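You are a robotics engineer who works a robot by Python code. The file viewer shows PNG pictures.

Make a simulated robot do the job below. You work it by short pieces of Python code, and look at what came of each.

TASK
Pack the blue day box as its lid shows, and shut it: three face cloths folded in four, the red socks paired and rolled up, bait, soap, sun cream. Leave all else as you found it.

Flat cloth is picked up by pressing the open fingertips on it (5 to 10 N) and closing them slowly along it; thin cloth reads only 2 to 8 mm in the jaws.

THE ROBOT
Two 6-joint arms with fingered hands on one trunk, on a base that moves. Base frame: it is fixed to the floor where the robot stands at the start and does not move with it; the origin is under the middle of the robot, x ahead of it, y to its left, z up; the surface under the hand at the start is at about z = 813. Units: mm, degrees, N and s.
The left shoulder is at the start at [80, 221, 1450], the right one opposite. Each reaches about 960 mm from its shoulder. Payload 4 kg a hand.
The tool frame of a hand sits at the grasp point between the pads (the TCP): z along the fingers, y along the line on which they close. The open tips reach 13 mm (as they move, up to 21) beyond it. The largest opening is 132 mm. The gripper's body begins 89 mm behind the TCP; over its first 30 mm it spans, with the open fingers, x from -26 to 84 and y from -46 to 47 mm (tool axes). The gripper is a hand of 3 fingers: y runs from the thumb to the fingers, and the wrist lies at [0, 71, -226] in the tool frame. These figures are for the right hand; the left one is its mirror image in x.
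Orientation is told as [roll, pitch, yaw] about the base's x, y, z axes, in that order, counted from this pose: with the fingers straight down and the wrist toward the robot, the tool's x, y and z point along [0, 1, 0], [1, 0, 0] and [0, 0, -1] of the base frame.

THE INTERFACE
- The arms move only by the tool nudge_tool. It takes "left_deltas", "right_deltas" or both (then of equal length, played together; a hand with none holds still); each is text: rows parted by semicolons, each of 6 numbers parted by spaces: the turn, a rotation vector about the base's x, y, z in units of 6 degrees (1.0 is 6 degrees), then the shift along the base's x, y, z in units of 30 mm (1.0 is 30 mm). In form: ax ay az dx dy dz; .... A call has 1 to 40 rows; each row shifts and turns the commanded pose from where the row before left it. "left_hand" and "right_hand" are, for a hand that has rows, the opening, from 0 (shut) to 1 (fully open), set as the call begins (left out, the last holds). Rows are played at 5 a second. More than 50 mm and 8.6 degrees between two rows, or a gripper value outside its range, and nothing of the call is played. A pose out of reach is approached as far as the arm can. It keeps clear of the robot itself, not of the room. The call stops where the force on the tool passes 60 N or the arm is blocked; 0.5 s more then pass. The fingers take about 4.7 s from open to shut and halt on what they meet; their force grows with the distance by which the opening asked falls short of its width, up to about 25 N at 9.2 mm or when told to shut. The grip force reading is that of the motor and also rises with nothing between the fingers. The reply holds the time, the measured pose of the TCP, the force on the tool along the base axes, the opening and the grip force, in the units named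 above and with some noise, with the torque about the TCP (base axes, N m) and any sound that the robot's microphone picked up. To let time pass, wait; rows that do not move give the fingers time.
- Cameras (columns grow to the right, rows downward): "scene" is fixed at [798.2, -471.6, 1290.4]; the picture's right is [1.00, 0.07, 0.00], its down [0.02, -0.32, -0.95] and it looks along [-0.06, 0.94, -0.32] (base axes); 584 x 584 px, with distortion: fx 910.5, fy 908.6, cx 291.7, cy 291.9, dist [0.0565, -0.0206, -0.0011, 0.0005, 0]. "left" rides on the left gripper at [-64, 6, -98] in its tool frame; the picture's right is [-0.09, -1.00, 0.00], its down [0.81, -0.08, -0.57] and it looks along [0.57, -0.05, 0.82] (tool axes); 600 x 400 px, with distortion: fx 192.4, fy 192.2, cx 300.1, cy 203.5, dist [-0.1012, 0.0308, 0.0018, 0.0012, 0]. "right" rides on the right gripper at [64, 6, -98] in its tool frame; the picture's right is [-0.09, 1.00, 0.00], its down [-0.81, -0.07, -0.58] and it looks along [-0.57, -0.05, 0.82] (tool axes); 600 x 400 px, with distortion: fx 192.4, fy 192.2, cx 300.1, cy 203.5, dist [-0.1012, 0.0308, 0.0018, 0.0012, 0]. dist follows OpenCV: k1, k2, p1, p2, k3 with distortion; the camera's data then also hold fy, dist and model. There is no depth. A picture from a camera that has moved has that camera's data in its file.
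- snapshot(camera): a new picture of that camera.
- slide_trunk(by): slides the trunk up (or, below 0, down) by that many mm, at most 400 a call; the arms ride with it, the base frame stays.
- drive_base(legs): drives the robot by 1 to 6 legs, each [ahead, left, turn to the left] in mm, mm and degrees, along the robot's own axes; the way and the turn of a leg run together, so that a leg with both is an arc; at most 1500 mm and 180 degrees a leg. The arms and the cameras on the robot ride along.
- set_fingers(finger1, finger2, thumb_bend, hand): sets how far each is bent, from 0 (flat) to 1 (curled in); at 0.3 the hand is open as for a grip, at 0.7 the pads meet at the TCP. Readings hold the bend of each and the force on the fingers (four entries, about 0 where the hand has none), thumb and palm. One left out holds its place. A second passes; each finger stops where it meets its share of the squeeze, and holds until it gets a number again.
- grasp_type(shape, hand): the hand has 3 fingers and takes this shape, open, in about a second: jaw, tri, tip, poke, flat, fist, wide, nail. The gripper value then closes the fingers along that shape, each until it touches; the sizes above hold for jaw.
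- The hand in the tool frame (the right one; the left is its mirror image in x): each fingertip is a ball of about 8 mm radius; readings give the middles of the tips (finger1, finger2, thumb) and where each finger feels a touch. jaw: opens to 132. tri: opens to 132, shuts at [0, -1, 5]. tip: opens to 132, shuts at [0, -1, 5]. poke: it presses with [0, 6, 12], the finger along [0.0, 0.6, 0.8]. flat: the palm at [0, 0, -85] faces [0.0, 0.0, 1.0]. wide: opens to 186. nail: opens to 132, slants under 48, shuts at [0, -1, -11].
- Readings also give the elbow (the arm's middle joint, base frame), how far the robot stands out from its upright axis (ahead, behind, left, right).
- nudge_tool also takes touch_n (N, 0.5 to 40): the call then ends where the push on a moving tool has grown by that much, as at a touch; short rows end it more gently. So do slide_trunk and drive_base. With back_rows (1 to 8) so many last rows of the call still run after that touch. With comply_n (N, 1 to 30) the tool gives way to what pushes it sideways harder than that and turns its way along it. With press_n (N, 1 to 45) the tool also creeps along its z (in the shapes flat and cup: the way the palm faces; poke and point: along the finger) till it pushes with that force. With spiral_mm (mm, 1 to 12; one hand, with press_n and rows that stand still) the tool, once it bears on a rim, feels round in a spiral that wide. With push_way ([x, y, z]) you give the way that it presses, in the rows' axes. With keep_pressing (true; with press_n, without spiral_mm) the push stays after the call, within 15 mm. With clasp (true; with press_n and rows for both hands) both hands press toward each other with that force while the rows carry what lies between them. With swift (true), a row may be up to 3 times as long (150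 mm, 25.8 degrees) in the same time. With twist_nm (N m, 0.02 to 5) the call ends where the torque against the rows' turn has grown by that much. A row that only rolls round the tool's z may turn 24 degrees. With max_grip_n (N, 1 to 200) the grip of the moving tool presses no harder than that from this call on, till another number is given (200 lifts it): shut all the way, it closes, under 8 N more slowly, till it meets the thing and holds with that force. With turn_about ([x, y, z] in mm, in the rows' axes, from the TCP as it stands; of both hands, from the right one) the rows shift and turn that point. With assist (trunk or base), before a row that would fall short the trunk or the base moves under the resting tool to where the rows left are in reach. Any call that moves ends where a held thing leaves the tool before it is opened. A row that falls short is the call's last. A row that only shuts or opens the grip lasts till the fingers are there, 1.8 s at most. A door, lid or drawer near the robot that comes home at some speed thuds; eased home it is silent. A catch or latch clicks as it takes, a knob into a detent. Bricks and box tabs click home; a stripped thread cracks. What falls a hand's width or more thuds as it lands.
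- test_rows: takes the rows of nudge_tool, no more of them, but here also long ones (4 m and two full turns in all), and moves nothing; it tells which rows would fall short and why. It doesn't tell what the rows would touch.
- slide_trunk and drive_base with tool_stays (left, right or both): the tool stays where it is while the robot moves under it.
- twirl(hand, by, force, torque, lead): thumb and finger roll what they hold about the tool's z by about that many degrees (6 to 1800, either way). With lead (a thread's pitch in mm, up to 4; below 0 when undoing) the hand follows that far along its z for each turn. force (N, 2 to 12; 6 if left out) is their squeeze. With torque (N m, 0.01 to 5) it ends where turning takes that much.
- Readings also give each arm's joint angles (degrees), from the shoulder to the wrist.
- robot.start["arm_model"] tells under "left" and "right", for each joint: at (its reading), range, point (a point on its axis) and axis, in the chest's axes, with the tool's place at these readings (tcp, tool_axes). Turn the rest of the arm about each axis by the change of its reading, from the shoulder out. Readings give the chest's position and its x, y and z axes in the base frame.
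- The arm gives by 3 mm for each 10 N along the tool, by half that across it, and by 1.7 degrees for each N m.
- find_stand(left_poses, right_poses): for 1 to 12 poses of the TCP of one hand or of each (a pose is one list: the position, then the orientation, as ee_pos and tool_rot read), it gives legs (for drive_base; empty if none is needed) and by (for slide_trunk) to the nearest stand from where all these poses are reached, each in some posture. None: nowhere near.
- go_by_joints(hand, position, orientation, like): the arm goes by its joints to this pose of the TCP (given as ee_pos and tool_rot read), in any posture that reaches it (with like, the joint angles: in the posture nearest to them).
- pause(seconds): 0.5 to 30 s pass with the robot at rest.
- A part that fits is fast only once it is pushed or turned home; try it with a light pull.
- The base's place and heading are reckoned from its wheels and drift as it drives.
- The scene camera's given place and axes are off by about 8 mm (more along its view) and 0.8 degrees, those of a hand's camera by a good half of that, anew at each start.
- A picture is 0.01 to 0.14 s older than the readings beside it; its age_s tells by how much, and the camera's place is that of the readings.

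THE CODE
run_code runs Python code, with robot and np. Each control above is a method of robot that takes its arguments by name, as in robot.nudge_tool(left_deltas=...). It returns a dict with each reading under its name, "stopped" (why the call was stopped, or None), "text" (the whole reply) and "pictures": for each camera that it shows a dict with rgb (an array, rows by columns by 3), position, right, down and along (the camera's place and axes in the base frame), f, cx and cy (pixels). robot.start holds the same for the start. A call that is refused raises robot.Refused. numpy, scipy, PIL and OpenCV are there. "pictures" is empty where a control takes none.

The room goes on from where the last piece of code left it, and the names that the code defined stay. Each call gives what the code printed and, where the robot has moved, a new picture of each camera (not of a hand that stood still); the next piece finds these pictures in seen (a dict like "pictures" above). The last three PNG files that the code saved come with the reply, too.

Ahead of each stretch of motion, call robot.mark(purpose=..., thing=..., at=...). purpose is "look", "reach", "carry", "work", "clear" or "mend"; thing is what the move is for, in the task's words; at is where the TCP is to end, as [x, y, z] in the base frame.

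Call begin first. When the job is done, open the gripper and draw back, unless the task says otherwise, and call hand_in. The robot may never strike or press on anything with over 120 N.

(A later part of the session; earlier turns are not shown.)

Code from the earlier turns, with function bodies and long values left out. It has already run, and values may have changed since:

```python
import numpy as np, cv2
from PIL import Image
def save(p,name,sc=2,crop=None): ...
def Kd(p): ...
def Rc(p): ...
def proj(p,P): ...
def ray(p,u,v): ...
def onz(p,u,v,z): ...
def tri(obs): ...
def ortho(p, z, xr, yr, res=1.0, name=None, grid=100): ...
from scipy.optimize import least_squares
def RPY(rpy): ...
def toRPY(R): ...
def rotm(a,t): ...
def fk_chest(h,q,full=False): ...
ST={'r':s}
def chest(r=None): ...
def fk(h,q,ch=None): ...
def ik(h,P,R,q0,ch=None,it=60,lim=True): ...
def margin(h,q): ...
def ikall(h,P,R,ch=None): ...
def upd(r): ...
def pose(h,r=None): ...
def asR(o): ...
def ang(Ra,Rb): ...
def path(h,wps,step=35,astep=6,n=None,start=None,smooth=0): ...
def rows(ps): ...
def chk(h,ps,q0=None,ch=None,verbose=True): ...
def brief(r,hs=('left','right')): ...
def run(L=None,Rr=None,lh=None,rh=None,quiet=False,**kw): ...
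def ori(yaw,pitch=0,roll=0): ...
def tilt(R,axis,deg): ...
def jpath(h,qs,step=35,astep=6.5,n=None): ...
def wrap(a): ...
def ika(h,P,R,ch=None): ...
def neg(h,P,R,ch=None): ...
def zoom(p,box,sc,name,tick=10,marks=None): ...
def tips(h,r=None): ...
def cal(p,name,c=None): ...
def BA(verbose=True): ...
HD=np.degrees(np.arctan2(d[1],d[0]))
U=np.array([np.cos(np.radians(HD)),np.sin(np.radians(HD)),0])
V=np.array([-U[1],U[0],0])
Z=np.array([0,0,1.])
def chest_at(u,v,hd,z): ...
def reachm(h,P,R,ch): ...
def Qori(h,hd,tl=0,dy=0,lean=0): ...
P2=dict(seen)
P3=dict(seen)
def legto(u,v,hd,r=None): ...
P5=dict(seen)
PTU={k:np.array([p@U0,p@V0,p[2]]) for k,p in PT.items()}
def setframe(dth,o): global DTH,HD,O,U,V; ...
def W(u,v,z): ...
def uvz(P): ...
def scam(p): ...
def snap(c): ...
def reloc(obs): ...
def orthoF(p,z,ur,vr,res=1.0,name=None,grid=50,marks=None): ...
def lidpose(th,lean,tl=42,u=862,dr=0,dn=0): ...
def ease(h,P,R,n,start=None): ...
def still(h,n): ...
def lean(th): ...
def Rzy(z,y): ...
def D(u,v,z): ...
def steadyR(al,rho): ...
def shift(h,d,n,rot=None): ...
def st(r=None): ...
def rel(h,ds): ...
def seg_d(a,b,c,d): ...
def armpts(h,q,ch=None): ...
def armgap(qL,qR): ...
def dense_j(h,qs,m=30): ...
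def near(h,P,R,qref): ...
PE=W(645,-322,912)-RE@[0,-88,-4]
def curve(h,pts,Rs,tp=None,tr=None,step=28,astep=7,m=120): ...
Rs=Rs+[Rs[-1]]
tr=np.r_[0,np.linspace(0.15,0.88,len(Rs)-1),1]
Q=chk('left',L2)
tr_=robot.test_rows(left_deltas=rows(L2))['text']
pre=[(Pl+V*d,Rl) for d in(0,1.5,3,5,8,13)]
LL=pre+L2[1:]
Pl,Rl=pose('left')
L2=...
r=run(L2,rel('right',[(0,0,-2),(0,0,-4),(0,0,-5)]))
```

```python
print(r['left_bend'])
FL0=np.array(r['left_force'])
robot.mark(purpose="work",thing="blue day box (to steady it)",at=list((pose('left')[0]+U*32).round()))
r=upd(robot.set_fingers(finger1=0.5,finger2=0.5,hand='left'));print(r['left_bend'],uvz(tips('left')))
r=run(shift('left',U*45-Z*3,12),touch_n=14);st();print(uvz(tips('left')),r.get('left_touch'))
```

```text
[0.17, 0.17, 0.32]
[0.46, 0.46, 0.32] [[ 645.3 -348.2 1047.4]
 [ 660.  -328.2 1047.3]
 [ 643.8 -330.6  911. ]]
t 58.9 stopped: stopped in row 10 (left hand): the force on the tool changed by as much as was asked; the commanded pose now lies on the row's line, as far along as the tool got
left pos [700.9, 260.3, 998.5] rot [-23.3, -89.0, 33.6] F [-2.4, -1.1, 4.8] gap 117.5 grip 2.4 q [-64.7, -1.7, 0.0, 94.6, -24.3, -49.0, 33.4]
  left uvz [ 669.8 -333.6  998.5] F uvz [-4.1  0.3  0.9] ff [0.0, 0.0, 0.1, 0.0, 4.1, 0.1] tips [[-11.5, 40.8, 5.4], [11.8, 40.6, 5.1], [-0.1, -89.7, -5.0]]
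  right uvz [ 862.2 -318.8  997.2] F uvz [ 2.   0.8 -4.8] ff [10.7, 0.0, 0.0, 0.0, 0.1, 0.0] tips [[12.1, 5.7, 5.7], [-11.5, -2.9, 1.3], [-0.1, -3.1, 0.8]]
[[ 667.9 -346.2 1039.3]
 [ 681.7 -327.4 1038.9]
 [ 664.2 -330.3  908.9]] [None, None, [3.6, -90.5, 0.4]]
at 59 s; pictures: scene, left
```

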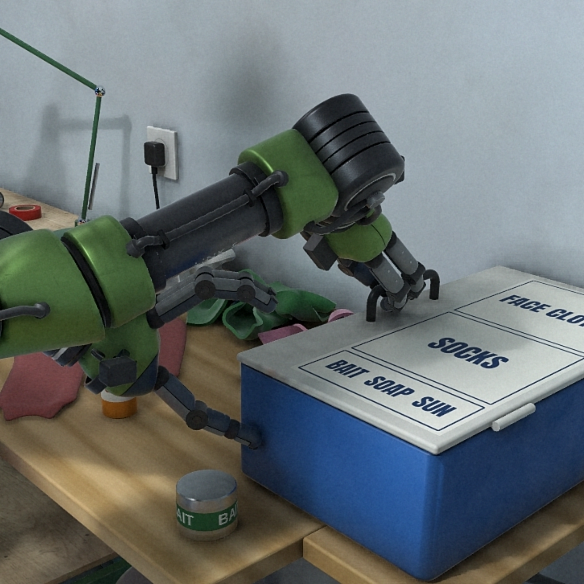

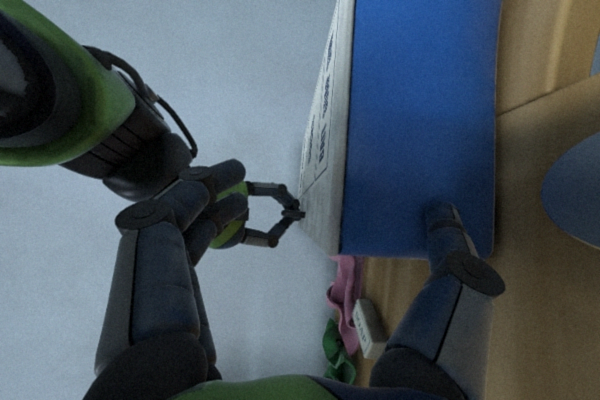

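```python
r=run(rel('left',[(4,0,0),(8,0,0),(12,0,0),(15,0,0),(15,0,0),(15,0,0)]),rel('right',[(1,0,0),(2,0,0),(3,0,0),(3,0,0)]));st();print(uvz(tips('left')),r.get('left_touch'),r['left_moment'])
```

```text
t 60.3 stopped: None
left pos [705.3, 267.5, 997.7] rot [-17.7, -87.8, 27.7] F [-13.3, -7.5, 8.8] gap 120.8 grip 7.6 q [-63.0, -1.0, 0.0, 94.4, -21.4, -49.7, 30.2]
right pos [821.3, 414.4, 997.2] rot [41.2, 0.5, -43.7] F [0.6, 2.8, -7.9] gap 0.0 grip 24.8 q [14.3, 1.6, 0.0, 106.5, 47.7, -79.3, 67.8]
  left uvz [ 678.1 -331.9  997.7] F uvz [-16.2   4.    4.9] ff [0.1, 0.1, 0.0, 0.0, 15.3, 0.0] tips [[-11.5, 40.8, 5.4], [11.8, 40.6, 5.1], [-0.1, -93.1, -8.2]]
  right uvz [ 864.7 -317.3  997.2] F uvz [ 3.9  1.4 -8.2] ff [11.1, 0.1, 0.0, 0.0, 23.5, 0.0] tips [[12.1, 5.7, 5.7], [-11.5, -2.9, 1.3], [-0.1, -3.1, 0.8]]
[[ 676.9 -344.8 1038.4]
 [ 690.7 -326.1 1037.9]
 [ 668.1 -325.8  905. ]] [None, None, [4.2, -93.4, -3.2]] [-0.97, 2.01, -0.09]
at 60 s; pictures: scene, left
```

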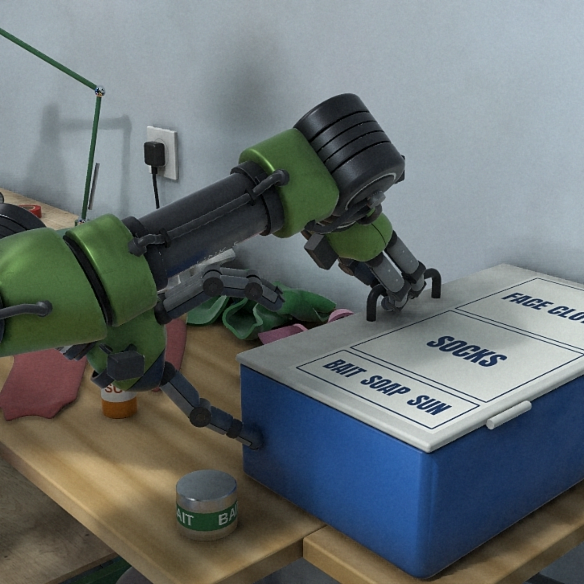

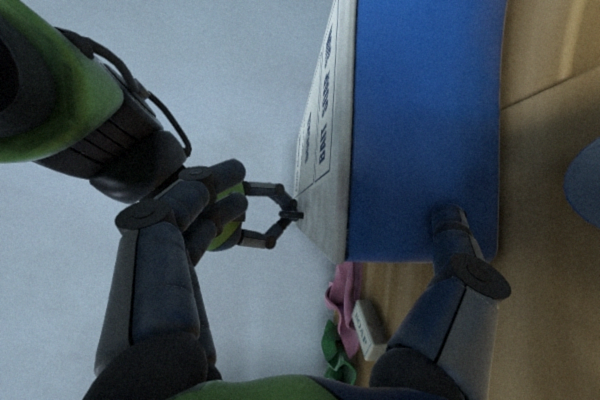

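```python
robot.mark(purpose="work",thing="lid of the blue day box",at=list((pose('right')[0]+Z*10).round()))
r=run(rel('left',[(1,0,0),(2,0,0),(3,0,0),(4,0,0),(4,0,0),(4,0,0),(4,0,0),(4,0,0)]),rel('right',[(0,0,2),(0,0,4),(0,0,6),(0,0,8),(0,0,10),(0,0,12)]));st();print(uvz(tips('left')),r.get('left_touch'),r['left_moment'])
```

```text
t 62.3 stopped: None
left pos [707.7, 266.1, 998.2] rot [-30.5, -87.2, 40.5] F [-15.5, -11.9, 10.1] gap 121.8 grip 10.4 q [-62.5, -0.7, 0.0, 94.3, -20.0, -49.7, 29.6]
right pos [821.5, 407.9, 1005.9] rot [40.9, 0.7, -43.9] F [-0.6, -10.1, -14.3] gap 0.0 grip 24.9 q [14.7, 1.7, 0.0, 108.0, 47.5, -80.7, 69.1]
  left uvz [ 678.7 -334.6  998.2] F uvz [-20.9   2.6   6.2] ff [0.0, 0.0, 0.0, 0.0, 19.6, 0.0] tips [[-11.5, 40.8, 5.4], [11.8, 40.6, 5.1], [0.0, -93.9, -9.3]]
  right uvz [ 860.  -321.9 1005.9] F uvz [ -6.4  -6.5 -14.6] ff [12.9, 0.0, 0.1, 0.1, 0.1, 0.0] tips [[11.8, 8.0, 7.0], [-11.7, -1.6, 2.4], [0.0, -1.6, 0.3]]
[[ 678.  -347.3 1039. ]
 [ 691.8 -328.5 1038.2]
 [ 666.7 -328.4  904.8]] [None, None, [2.2, -94.1, -3.9]] [-1.49, 2.21, -0.18]
at 62 s; pictures: scene, right, left
```

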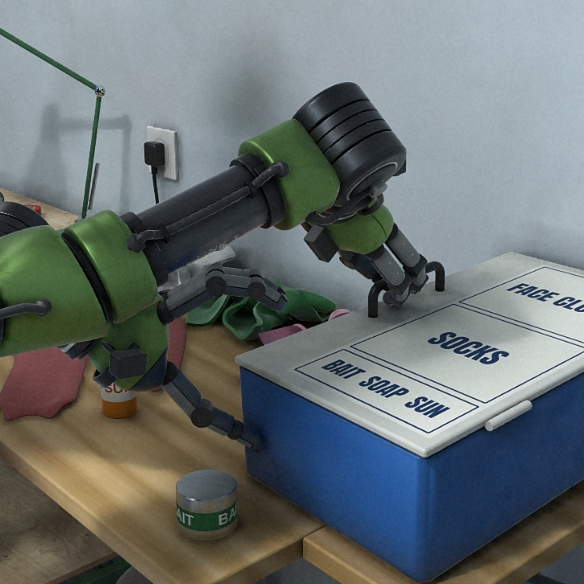

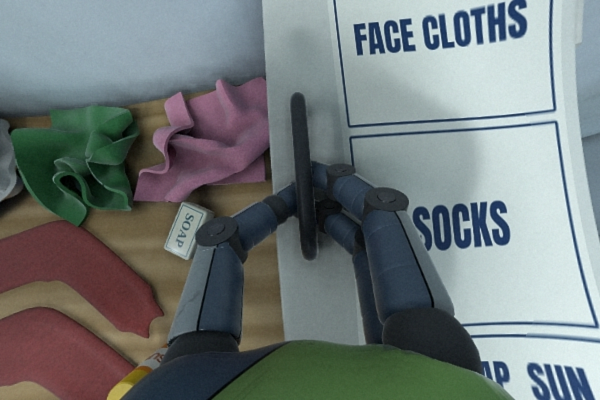

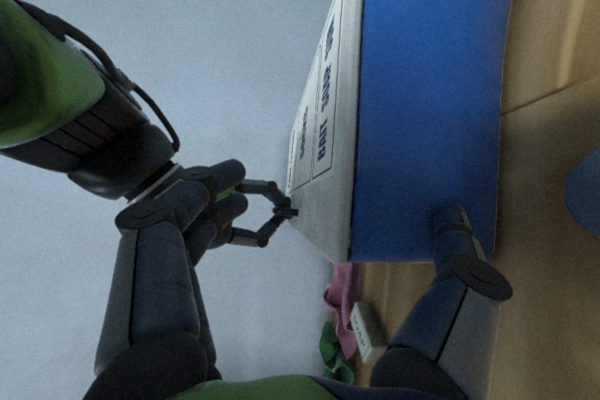

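```python
r=run(rel('left',[(3,0,0),(6,0,0),(8,0,0),(9,0,0),(9,0,0),(9,0,0),(9,0,0),(9,0,0)]),rel('right',[(-1,-1,0),(-1.5,-1.5,1),(-2,-2,3),(-2.5,-2.5,5),(-3,-3,7),(-3,-3,9)]));st();print(uvz(tips('left')),r.get('left_touch'),r['left_moment'])
```

```text
t 64.0 stopped: None
left pos [709.6, 268.4, 998.7] rot [-27.3, -85.6, 37.0] F [-22.5, -17.4, 14.2] gap 123.2 grip 13.9 q [-61.6, -0.1, 0.0, 94.7, -17.3, -51.4, 27.3]
right pos [823.1, 404.4, 1021.4] rot [41.5, 0.8, -44.0] F [6.6, -6.2, -3.5] gap 0.0 grip 25.1 q [15.4, 2.0, 0.0, 109.8, 47.8, -82.2, 70.1]
  left uvz [ 681.7 -334.4  998.7] F uvz [-29.7   4.   10.3] ff [0.1, 0.1, 0.1, 0.0, 28.3, 0.0] tips [[-11.5, 40.8, 5.4], [11.8, 40.6, 5.1], [0.1, -96.4, -10.6]]
  right uvz [ 858.6 -325.4 1021.4] F uvz [ 1.3 -9.1 -3.8] ff [17.0, 23.6, 0.0, 0.0, 0.0, 0.0] tips [[11.7, 7.9, 6.1], [-11.9, -2.1, 1.2], [-0.1, -0.6, -0.2]]
[[ 682.  -347.4 1039.4]
 [ 695.9 -328.7 1038.4]
 [ 666.1 -326.6  903.3]] [None, None, [2.9, -94.1, -4.6]] [-1.98, 3.02, 0.04]
at 64 s; pictures: scene, right, left
```

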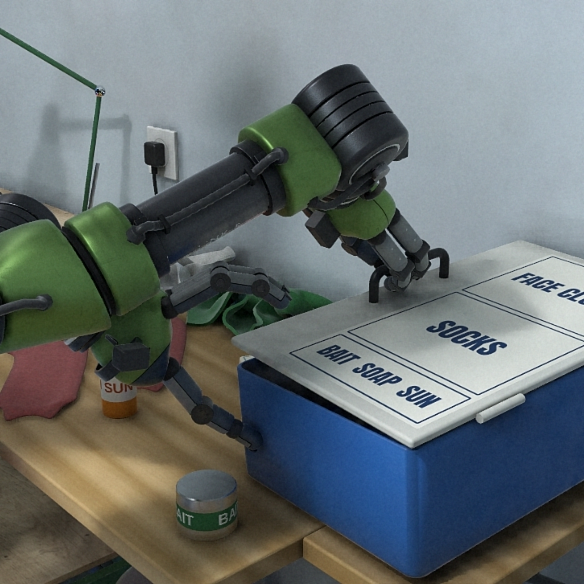

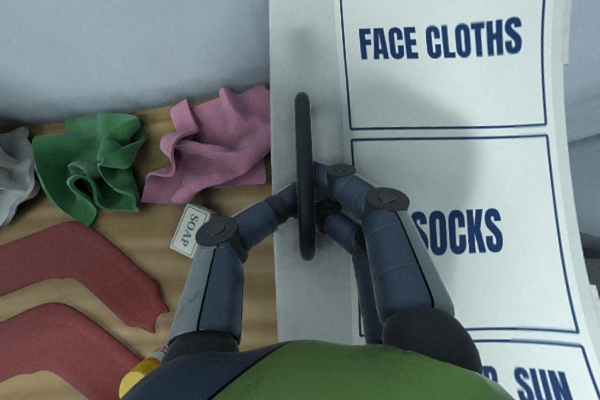

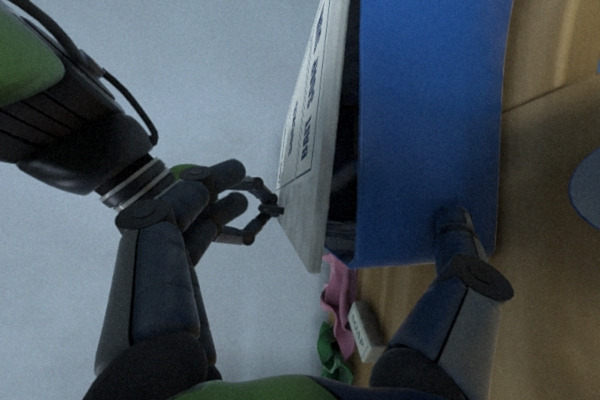

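```python
robot.mark(purpose="clear",thing="blue day box",at=list((pose('left')[0]-U*25).round()))
r=run(rel('left',[(-d,0,0) for d in(4,8,11,14,16,18,20,22,24,26,28,31,36)]),rel('right',[(0,-1,0),(0,-2,0),(0,-2,0),(0,-2,0),(0,-2,0),(0,-2,0),(0,-2,0),(1,-2,0),(1,-3,0)]));st();print(uvz(tips('left')))
```

```text
t 67.9 stopped: None
left pos [696.4, 254.9, 998.7] rot [138.6, -89.3, -128.4] F [0.8, 1.5, 4.0] gap 116.0 grip 0.0 q [-65.9, -2.3, 0.0, 94.4, -27.4, -47.8, 35.8]
right pos [825.5, 408.7, 1019.1] rot [40.8, 0.9, -43.6] F [1.0, 1.2, -1.4] gap 0.0 grip 24.7 q [15.4, 2.3, 0.0, 109.7, 48.0, -83.0, 70.2]
  left uvz [ 662.8 -333.9  998.7] F uvz [-0.  -0.3  0.1] ff [0.0, 0.0, 0.0, 0.1, 0.0, 0.0] tips [[-11.5, 40.8, 5.4], [11.8, 40.6, 5.1], [0.4, -88.8, -4.4]]
  right uvz [ 863.4 -324.3 1019.1] F uvz [ 3.   0.  -1.7] ff [16.6, 29.2, 0.0, 0.1, 0.1, 0.0] tips [[12.5, 6.0, 6.0], [-11.6, -4.3, -0.7], [-0.1, -0.6, -0.2]]
[[ 659.7 -346.4 1039.5]
 [ 673.5 -327.6 1039.4]
 [ 660.6 -330.9  909.9]]
at 68 s; pictures: scene, right, left
```

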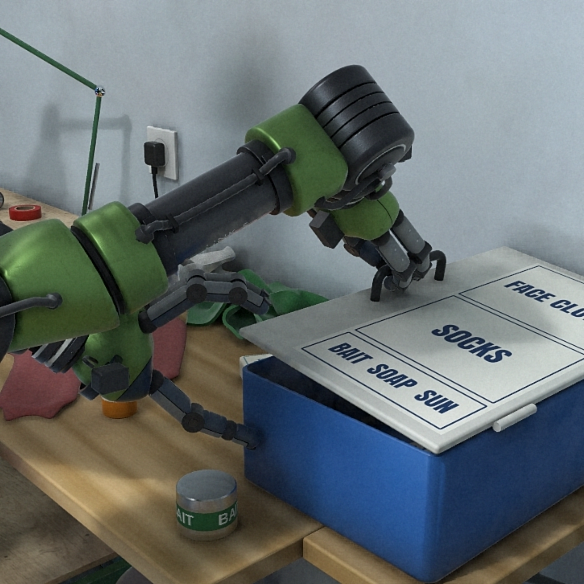

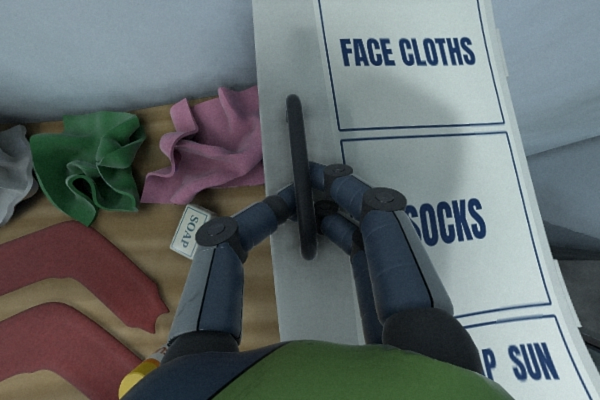

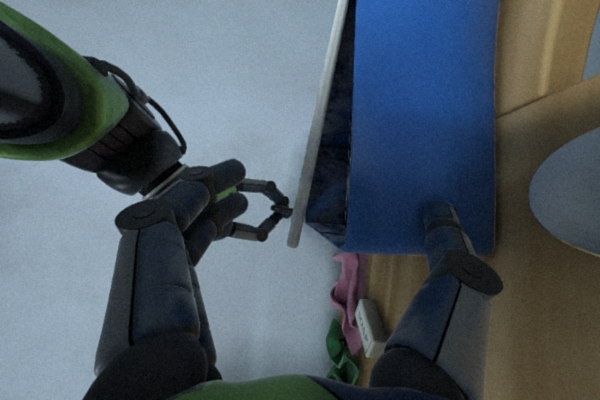

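```python
sc_=snap('scene');rc=snap('right')
def boxT(b,th=0):
    """maps original lid/box uvz points to the base frame; b=(du,dv,yaw)"""
    c=np.array([874,-409,0.]);Ry=rotm([0,0,1],b[2]);H=np.array([0,-527.5,968.]);Rl=rotm([1,0,0],th)
    def T(p):
        q=H+Rl@(np.asarray(p,float)-H);q=c+Ry@(q-c)+[b[0],b[1],0];return W(*q)
    return T
T=boxT((-3,-2,2.5),5)
zoom(sc_,(230,230,584,480),4,'a.png',10,proj(sc_,[T(PTU[k]) for k in 'ABCDEFGHI']))
zoom(rc,(240,0,600,350),3.6,'b.png',10,proj(rc,[T(PTU[k]) for k in 'ABCDEFGHI']))
```

```text
at 68 s; pictures: a.png, b.png
```

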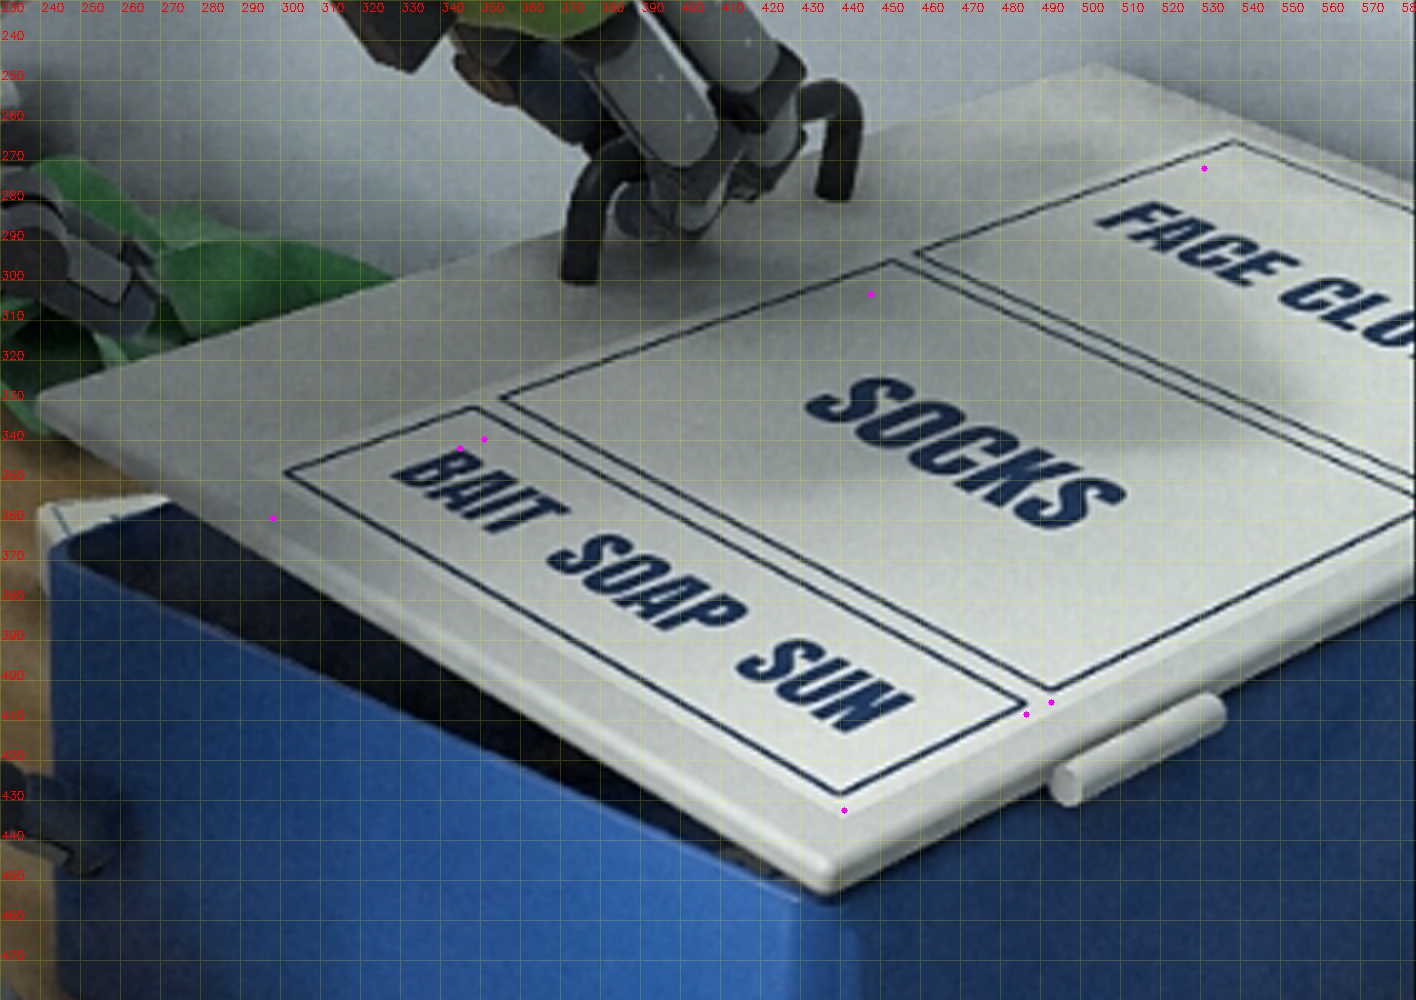

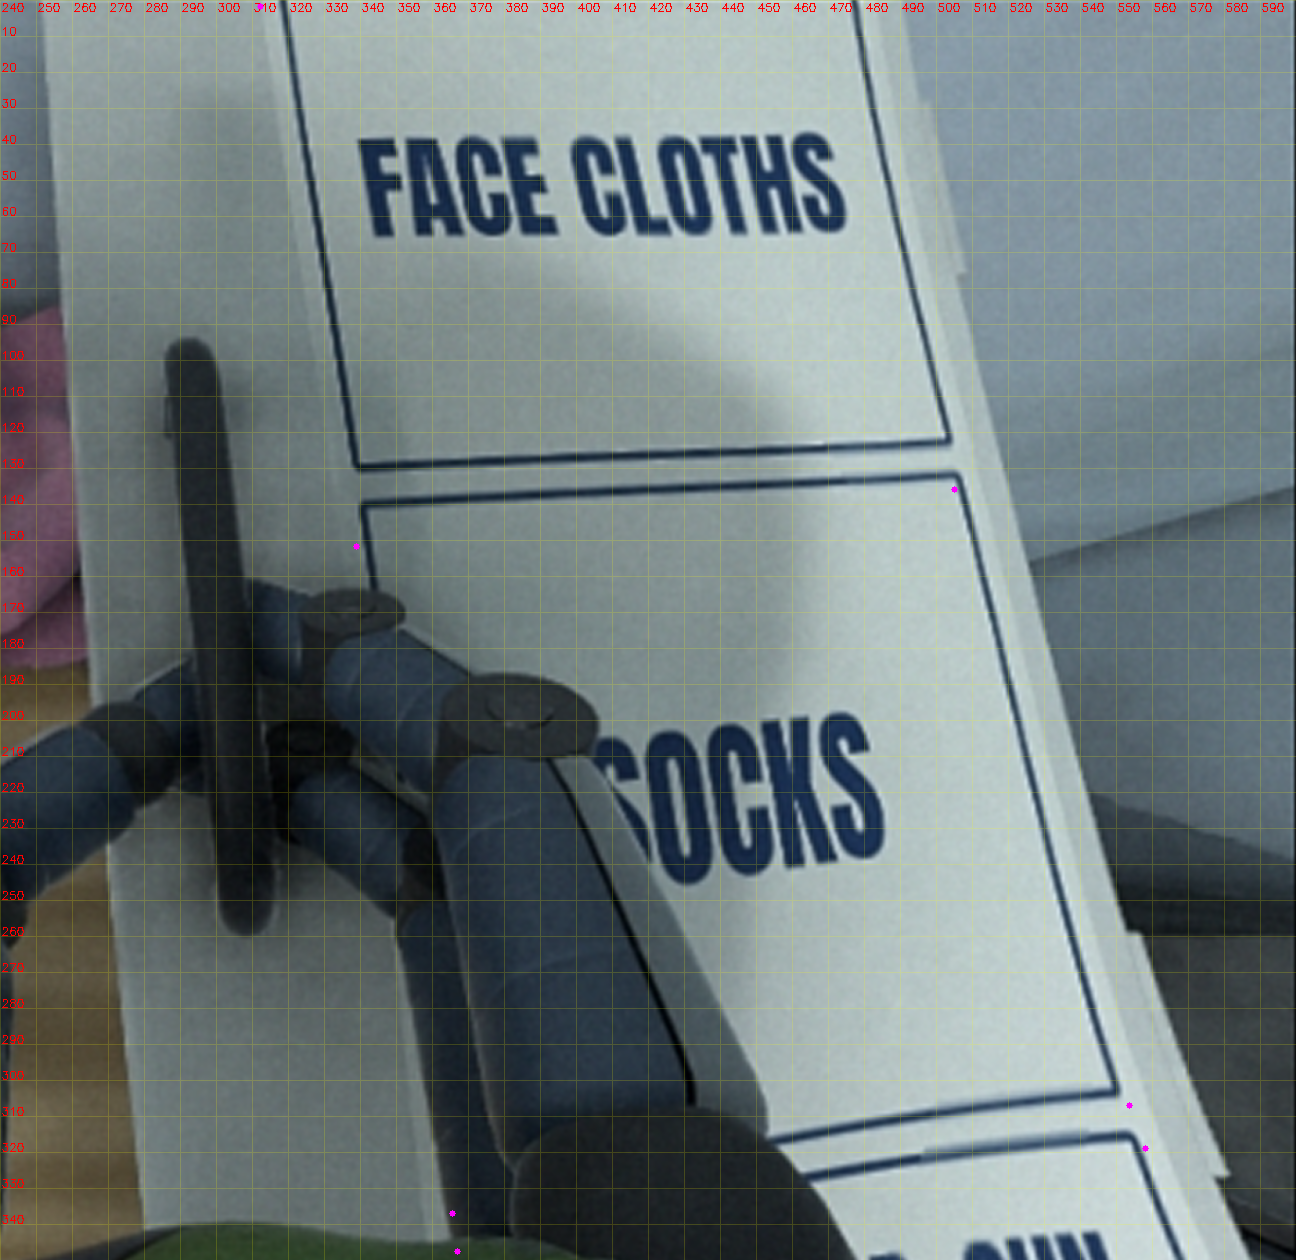

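```python
obs=[(sc_,k,uv) for k,uv in dict(A=(301,348),B=(440,428.7),C=(348.5,331.7),D=(486.3,406.2),E=(355,329.3),F=(493,402.5),G=(453,295),I=(538.5,265.3)).items()]+[(rc,k,uv) for k,uv in dict(G=(340.6,140.6),H=(506,131.7),F=(550.5,303.5),D=(554,315.3)).items()]
o=least_squares(lambda x:np.concatenate([proj(c,boxT(x[:3],x[3])(PTU[k]))[0]-uv for c,k,uv in obs]),[0,0,2,7]);print(o.x,o.fun)
BX=o.x[:3];TH=o.x[3]
def hinge():
    T=boxT(BX);a=T((800,-527.5,968));b=T((900,-527.5,968));return a,(b-a)/100
Hp,Hd=hinge();Pg,Rg=pose('right')
print('bar',uvz(boxT(BX,TH)((862,-320,1004))),'tcp',uvz(Pg))
def arc(th,ln,Pg=Pg,Rg=Rg,TH=TH):
    return Hp+rotm(Hd,th-TH)@(Pg-Hp),rotm(Hd,ln)@Rg
def lean(th): return np.interp(th,[TH,30,60,90,120],[0,14,38,64,90])
for t in(20,40,60,80,90,100,105,110,115):
    P,R=arc(t,lean(t));print(t,uvz(P),neg('right',P,R),round(reachm('right',P,R,chest())))
```

```text
[ 2.2 -1.4  1.3  7.7] [ 0.3  0.2 -0.1 -0.   0.1 -0.   0.1 -0.6 -0.2  0.2 -0.2  0.1  0.1  0.1 -0.2 -0.3  0.2 -0.2 -0.1  0.4 -0.2 -0.1  0.3 -0. ]
bar [ 862.3 -328.4 1031.5] tcp [ 863.4 -324.3 1019.1]
20 [ 863.7 -339.8 1061.6] [ 20.4   5.9   0.  110.7  56.4 -88.3  74.8] 250
40 [ 864.7 -383.3 1120.7] [ 30.5  12.3   0.  108.1  72.9 -94.7  82.3] 238
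60 [ 866.2 -444.3 1161.4] [ 40.1  19.5   0.   97.8  89.9 -97.5  87.7] 192
80 [ 867.8 -515.5 1178.8] [ 47.7  27.3   0.   79.8 104.8 -99.3  89.5] 122
90 [ 868.7 -552.3 1178. ] [  50.5   31.9    0.    67.6  111.1 -101.    88.7] 83
100 [ 869.5 -588.4 1170.8] [  52.8   37.8    0.    51.7  116.3 -104.    86.2] 42
105 [ 869.9 -605.9 1164.8] [  53.7   42.     0.    40.7  118.2 -106.5   83.7] 22
110 [ 870.3 -622.7 1157.4] [  54.5   50.3    0.    21.2  118.5 -111.5   77.1] 2
115 [ 870.7 -638.9 1148.5] None -18
at 68 s; pictures: none, as the robot has not moved
```

```python
bar0=boxT(BX,TH)((862,-320,1004))
def arc(th,ln):
    b=Hp+rotm(Hd,th-TH)@(bar0-Hp);Rl=rotm(Hd,ln);return b+Rl@(Pg-bar0),Rl@Rg
def lean(th): return np.interp(th,[TH,30,60,90,120],[0,12,33,53,78])
for t in(90,100,110,115,120):
    P,R=arc(t,lean(t));print(t,uvz(P),neg('right',P,R),round(reachm('right',P,R,chest())))
ths=[TH]*4+list(TH+(95-TH)*(0.5-0.5*np.cos(np.linspace(0,np.pi,25)))[1:])
Rr=[arc(t,lean(t)) for t in ths]
RV=Qori('left',HD-15,42);PV=W(760,-165,1125)
L=curve('left',[W(600,-285,1020),W(620,-170,1075),PV],[pose('left')[1],RV],tp=[0,.2,.55,1],tr=[0,.15,1],step=20,astep=6)
L=path('left',L[1:],n=len(Rr)-1,step=20,astep=6)
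QL=chk('left',L);QR=chk('right',Rr)
print([round(armgap(a,b)) for a,b in zip(QL,QR)])
for p,t in list(zip(L,ths))[:12]:
    print(round(t),uvz(p[0]+np.array([[-12,60,0],[12,60,0],[0,-88,-4]])@p[1].T).round().astype(int).tolist())
print(robot.test_rows(left_deltas=rows(L),right_deltas=rows(Rr))['text'][:200])
```

```text
90 [ 868.7 -552.8 1171.4] [  50.2   31.6    0.    72.7  103.2 -103.1   85.7] 98
100 [ 869.5 -587.8 1163.8] [  52.7   37.1    0.    57.8  108.3 -105.5   83. ] 56
110 [ 870.3 -620.9 1150.3] [  54.7   45.8    0.    35.1  111.4 -110.    76.5] 14
115 [ 870.7 -636.4 1141.4] None -6
120 [ 871.  -651.1 1131.2] None -27
left n 27 err 0.0 margin 12.4 maxdj 4.2 end q [-32.8   7.1   0.  122.6  29.9 -81.8  97.9]
right n 27 err 0.0 margin 10.8 maxdj 4.6 end q [  51.6   34.3    0.    65.7  106.  -104.2   84.7]
[149, 150, 152, 155, 156, 155, 156, 160, 165, 173, 183, 196, 211, 227, 244, 261, 277, 292, 308, 323, 336, 349, 361, 371, 380, 388, 395, 401]
8 [[655, -344, 1059], [669, -324, 1059], [661, -331, 911]]
8 [[641, -336, 1062], [656, -317, 1062], [647, -324, 914]]
8 [[628, -327, 1065], [643, -308, 1065], [634, -315, 917]]
8 [[616, -318, 1069], [630, -299, 1069], [622, -306, 921]]
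8 [[605, -307, 1074], [620, -288, 1073], [609, -296, 925]]
9 [[598, -295, 1079], [612, -275, 1078], [596, -289, 931]]
11 [[595, -284, 1084], [608, -263, 1081], [584, -286, 936]]
14 [[595, -270, 1090], [607, -249, 1085], [576, -279, 943]]
17 [[597, -254, 1095], [608, -233, 1089], [571, -271, 950]]
20 [[601, -236, 1101], [610, -216, 1093], [567, -262, 959]]
25 [[606, -219, 1106], [614, -198, 1097], [566, -252, 967]]
30 [[613, -201, 1111], [619, -181, 1101], [566, -243, 976]]
every row is in reach
left fingertips at the last pose, as now bent (base frame): [[627.0, 482.0, 1129.0], [612.0, 472.0, 1113.0], [683.0, 363.0, 1128.0]]
right fingertips at the last pose, as now ben
at 68 s; pictures: scene
```

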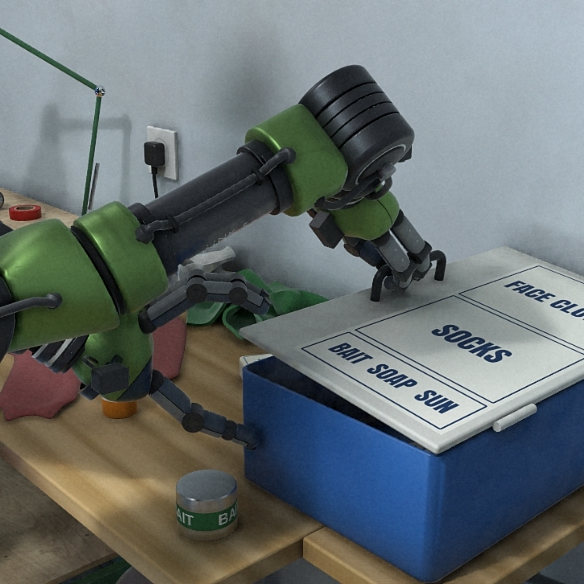

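```python
robot.mark(purpose="work",thing="lid of the blue day box",at=list(Rr[-1][0].round()))
r=run(L,Rr,lh=0.72);st()
```

```text
t 73.7 stopped: None
left pos [638.6, 439.9, 1124.8] rot [-41.8, -0.2, 122.5] F [-0.2, 1.5, 2.8] gap 132.0 grip 0.1 q [-33.5, 6.7, 0.0, 123.5, 29.0, -82.0, 98.8]
right pos [1009.7, 243.4, 1167.7] rot [37.0, 58.0, -45.8] F [-4.2, -5.0, -3.8] gap 0.0 grip 25.1 q [52.2, 33.6, 0.0, 67.2, 106.3, -104.6, 85.6]
  left uvz [ 759.3 -165.9 1124.8] F uvz [-0.7  0.5 -1.1] ff [0.0, 0.0, 0.1, 0.0, 0.1, 0.0] tips [[-10.9, 74.3, 4.6], [11.7, 75.4, 5.3], [0.4, -75.6, 4.6]]
  right uvz [ 867.1 -571.7 1167.7] F uvz [-5.1 -0.4 -4.1] ff [23.0, 37.4, 0.0, 0.0, 27.5, 0.1] tips [[11.9, 4.8, 5.6], [-11.6, -5.0, -0.2], [-0.1, -0.6, -0.2]]
at 74 s; pictures: scene, right, left
```

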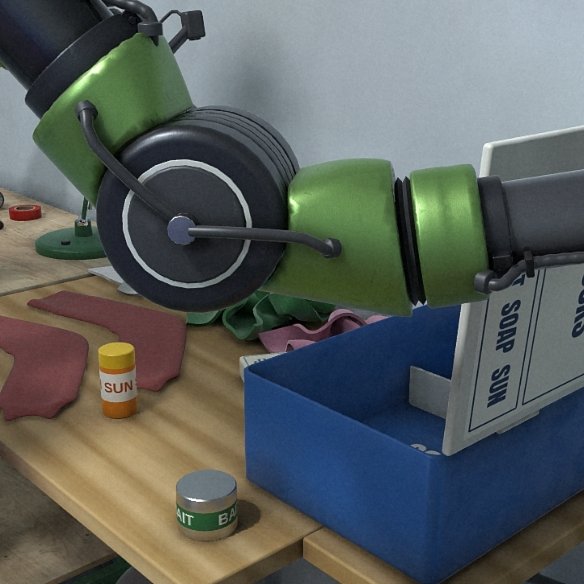

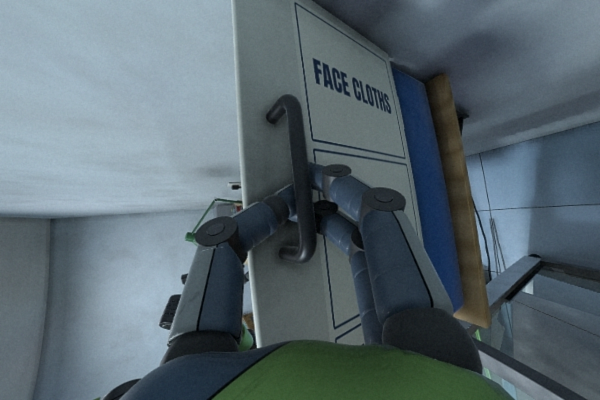

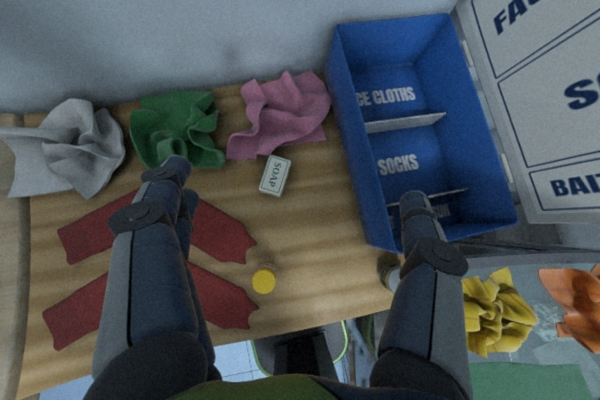

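```python
P6=dict(seen)
FR0=np.array(r['right_force'])
ps=[arc(t,lean(t)) for t in np.arange(95,112.1,1.5)]
robot.mark(purpose="work",thing="lid of the blue day box",at=list(ps[-1][0].round()))
r=run(Rr=ps,touch_n=3.5);st()
save(P6['left'],'a.png',4,(290,0,600,280))
```

```text
t 76.2 stopped: stopped in row 9 (right hand): the force on the tool changed by as much as was asked; the commanded pose now lies on the row's line, as far along as the tool got
right pos [1037.7, 219.4, 1155.8] rot [34.9, 67.2, -47.8] F [-2.8, -3.6, -2.8] gap 0.0 grip 24.7 q [54.5, 40.5, 0.0, 48.4, 111.1, -107.7, 81.7]
  left uvz [ 759.5 -166.4 1124.9] F uvz [-0.6  0.2 -1. ] ff [0.1, 0.0, 0.0, 0.0, 0.0, 0.0] tips [[-10.9, 74.3, 4.6], [11.7, 75.4, 5.3], [0.4, -75.6, 4.6]]
  right uvz [ 868.5 -608.6 1155.8] F uvz [ 2.  -0.1  1. ] ff [20.6, 35.3, 0.0, 0.0, 28.6, 0.1] tips [[11.8, 3.7, 5.5], [-12.7, -3.8, 0.9], [-0.1, -0.6, -0.2]]
at 76 s; pictures: scene, right, a.png
```

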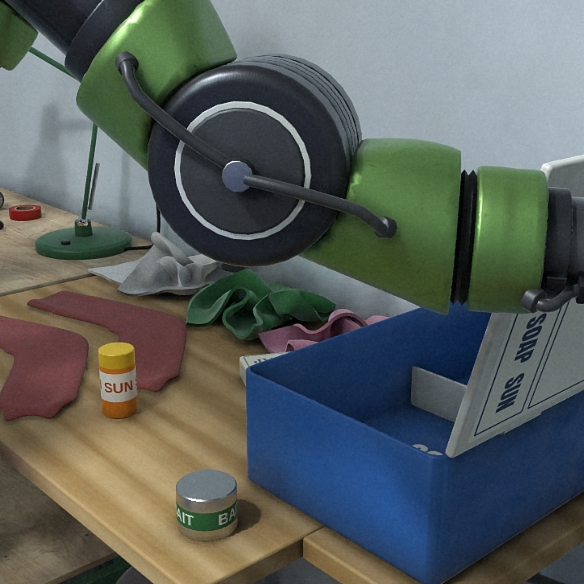

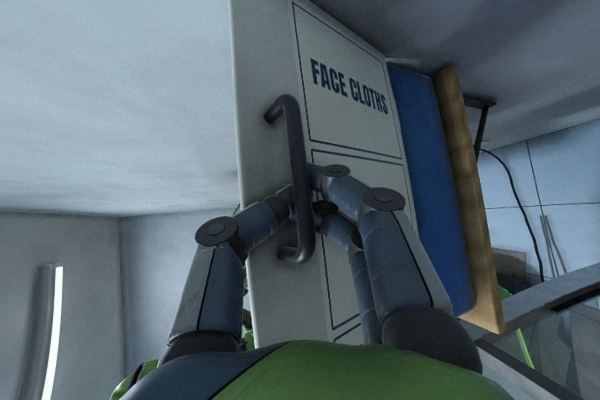

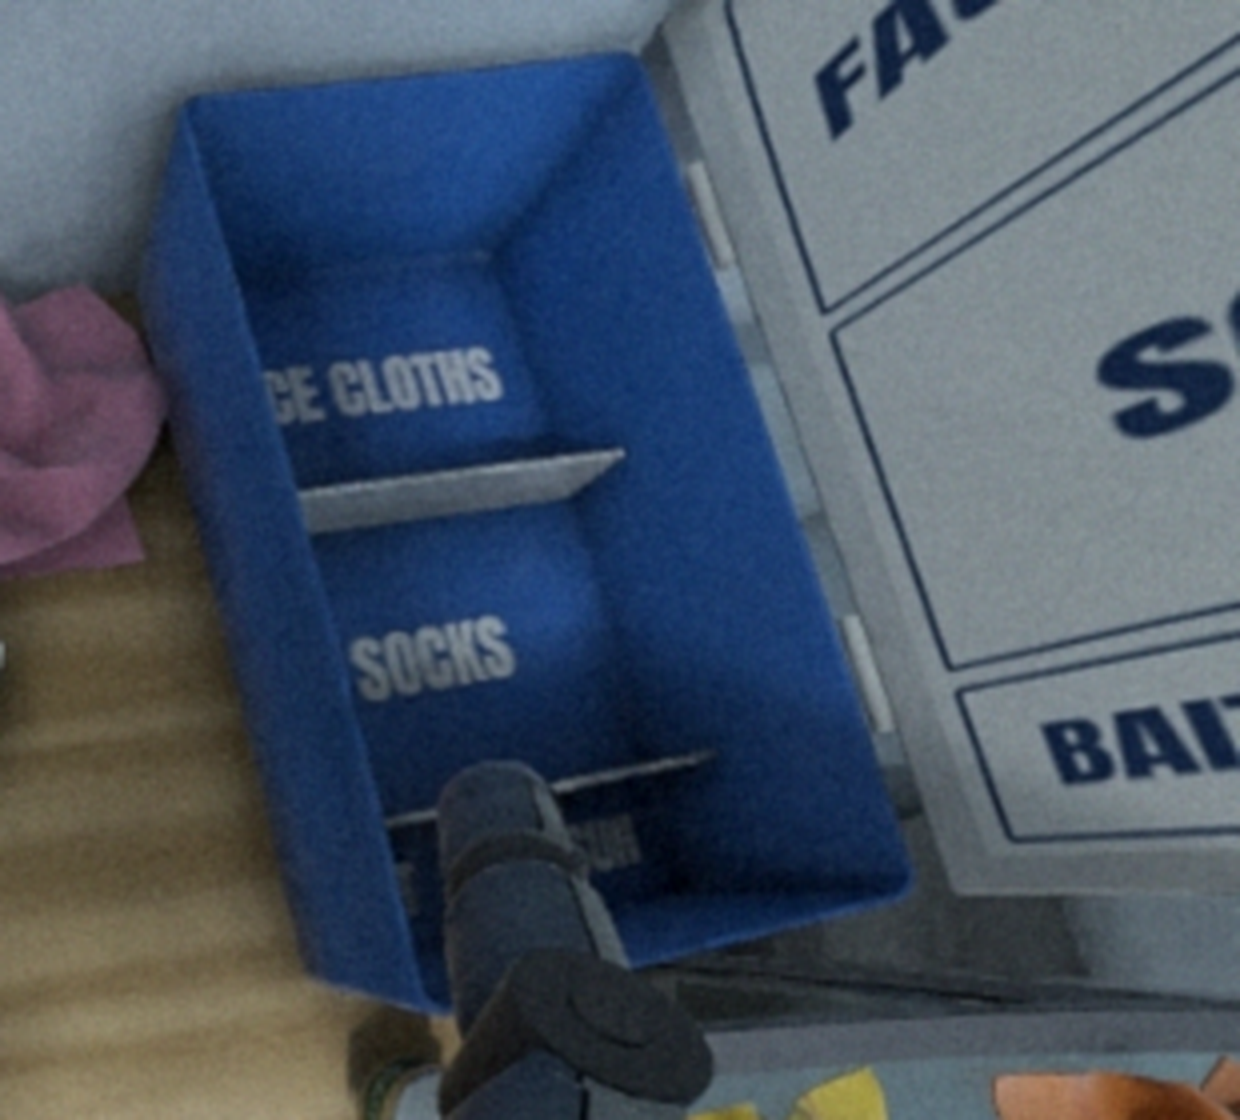

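```python
sc_=snap('scene')
a=P2['scene']['rgb'].astype(float);b=sc_['rgb'].astype(float)
zoom(P2['scene'],(80,215,380,360),5,'a.png',1000)
im=np.r_[cv2.resize(P3['right']['rgb'][200:320,0:120],None,fx=6,fy=6,interpolation=cv2.INTER_CUBIC)]
im2=cv2.resize(P5['left']['rgb'][185:315,30:160],(720,720),interpolation=cv2.INTER_CUBIC)
Image.fromarray(np.concatenate([im,im2],1)).save('b.png')
zoom(P5['left'],(200,20,560,180),4.2,'c.png',1000)
```

```text
at 76 s; pictures: a.png, b.png, c.png
```

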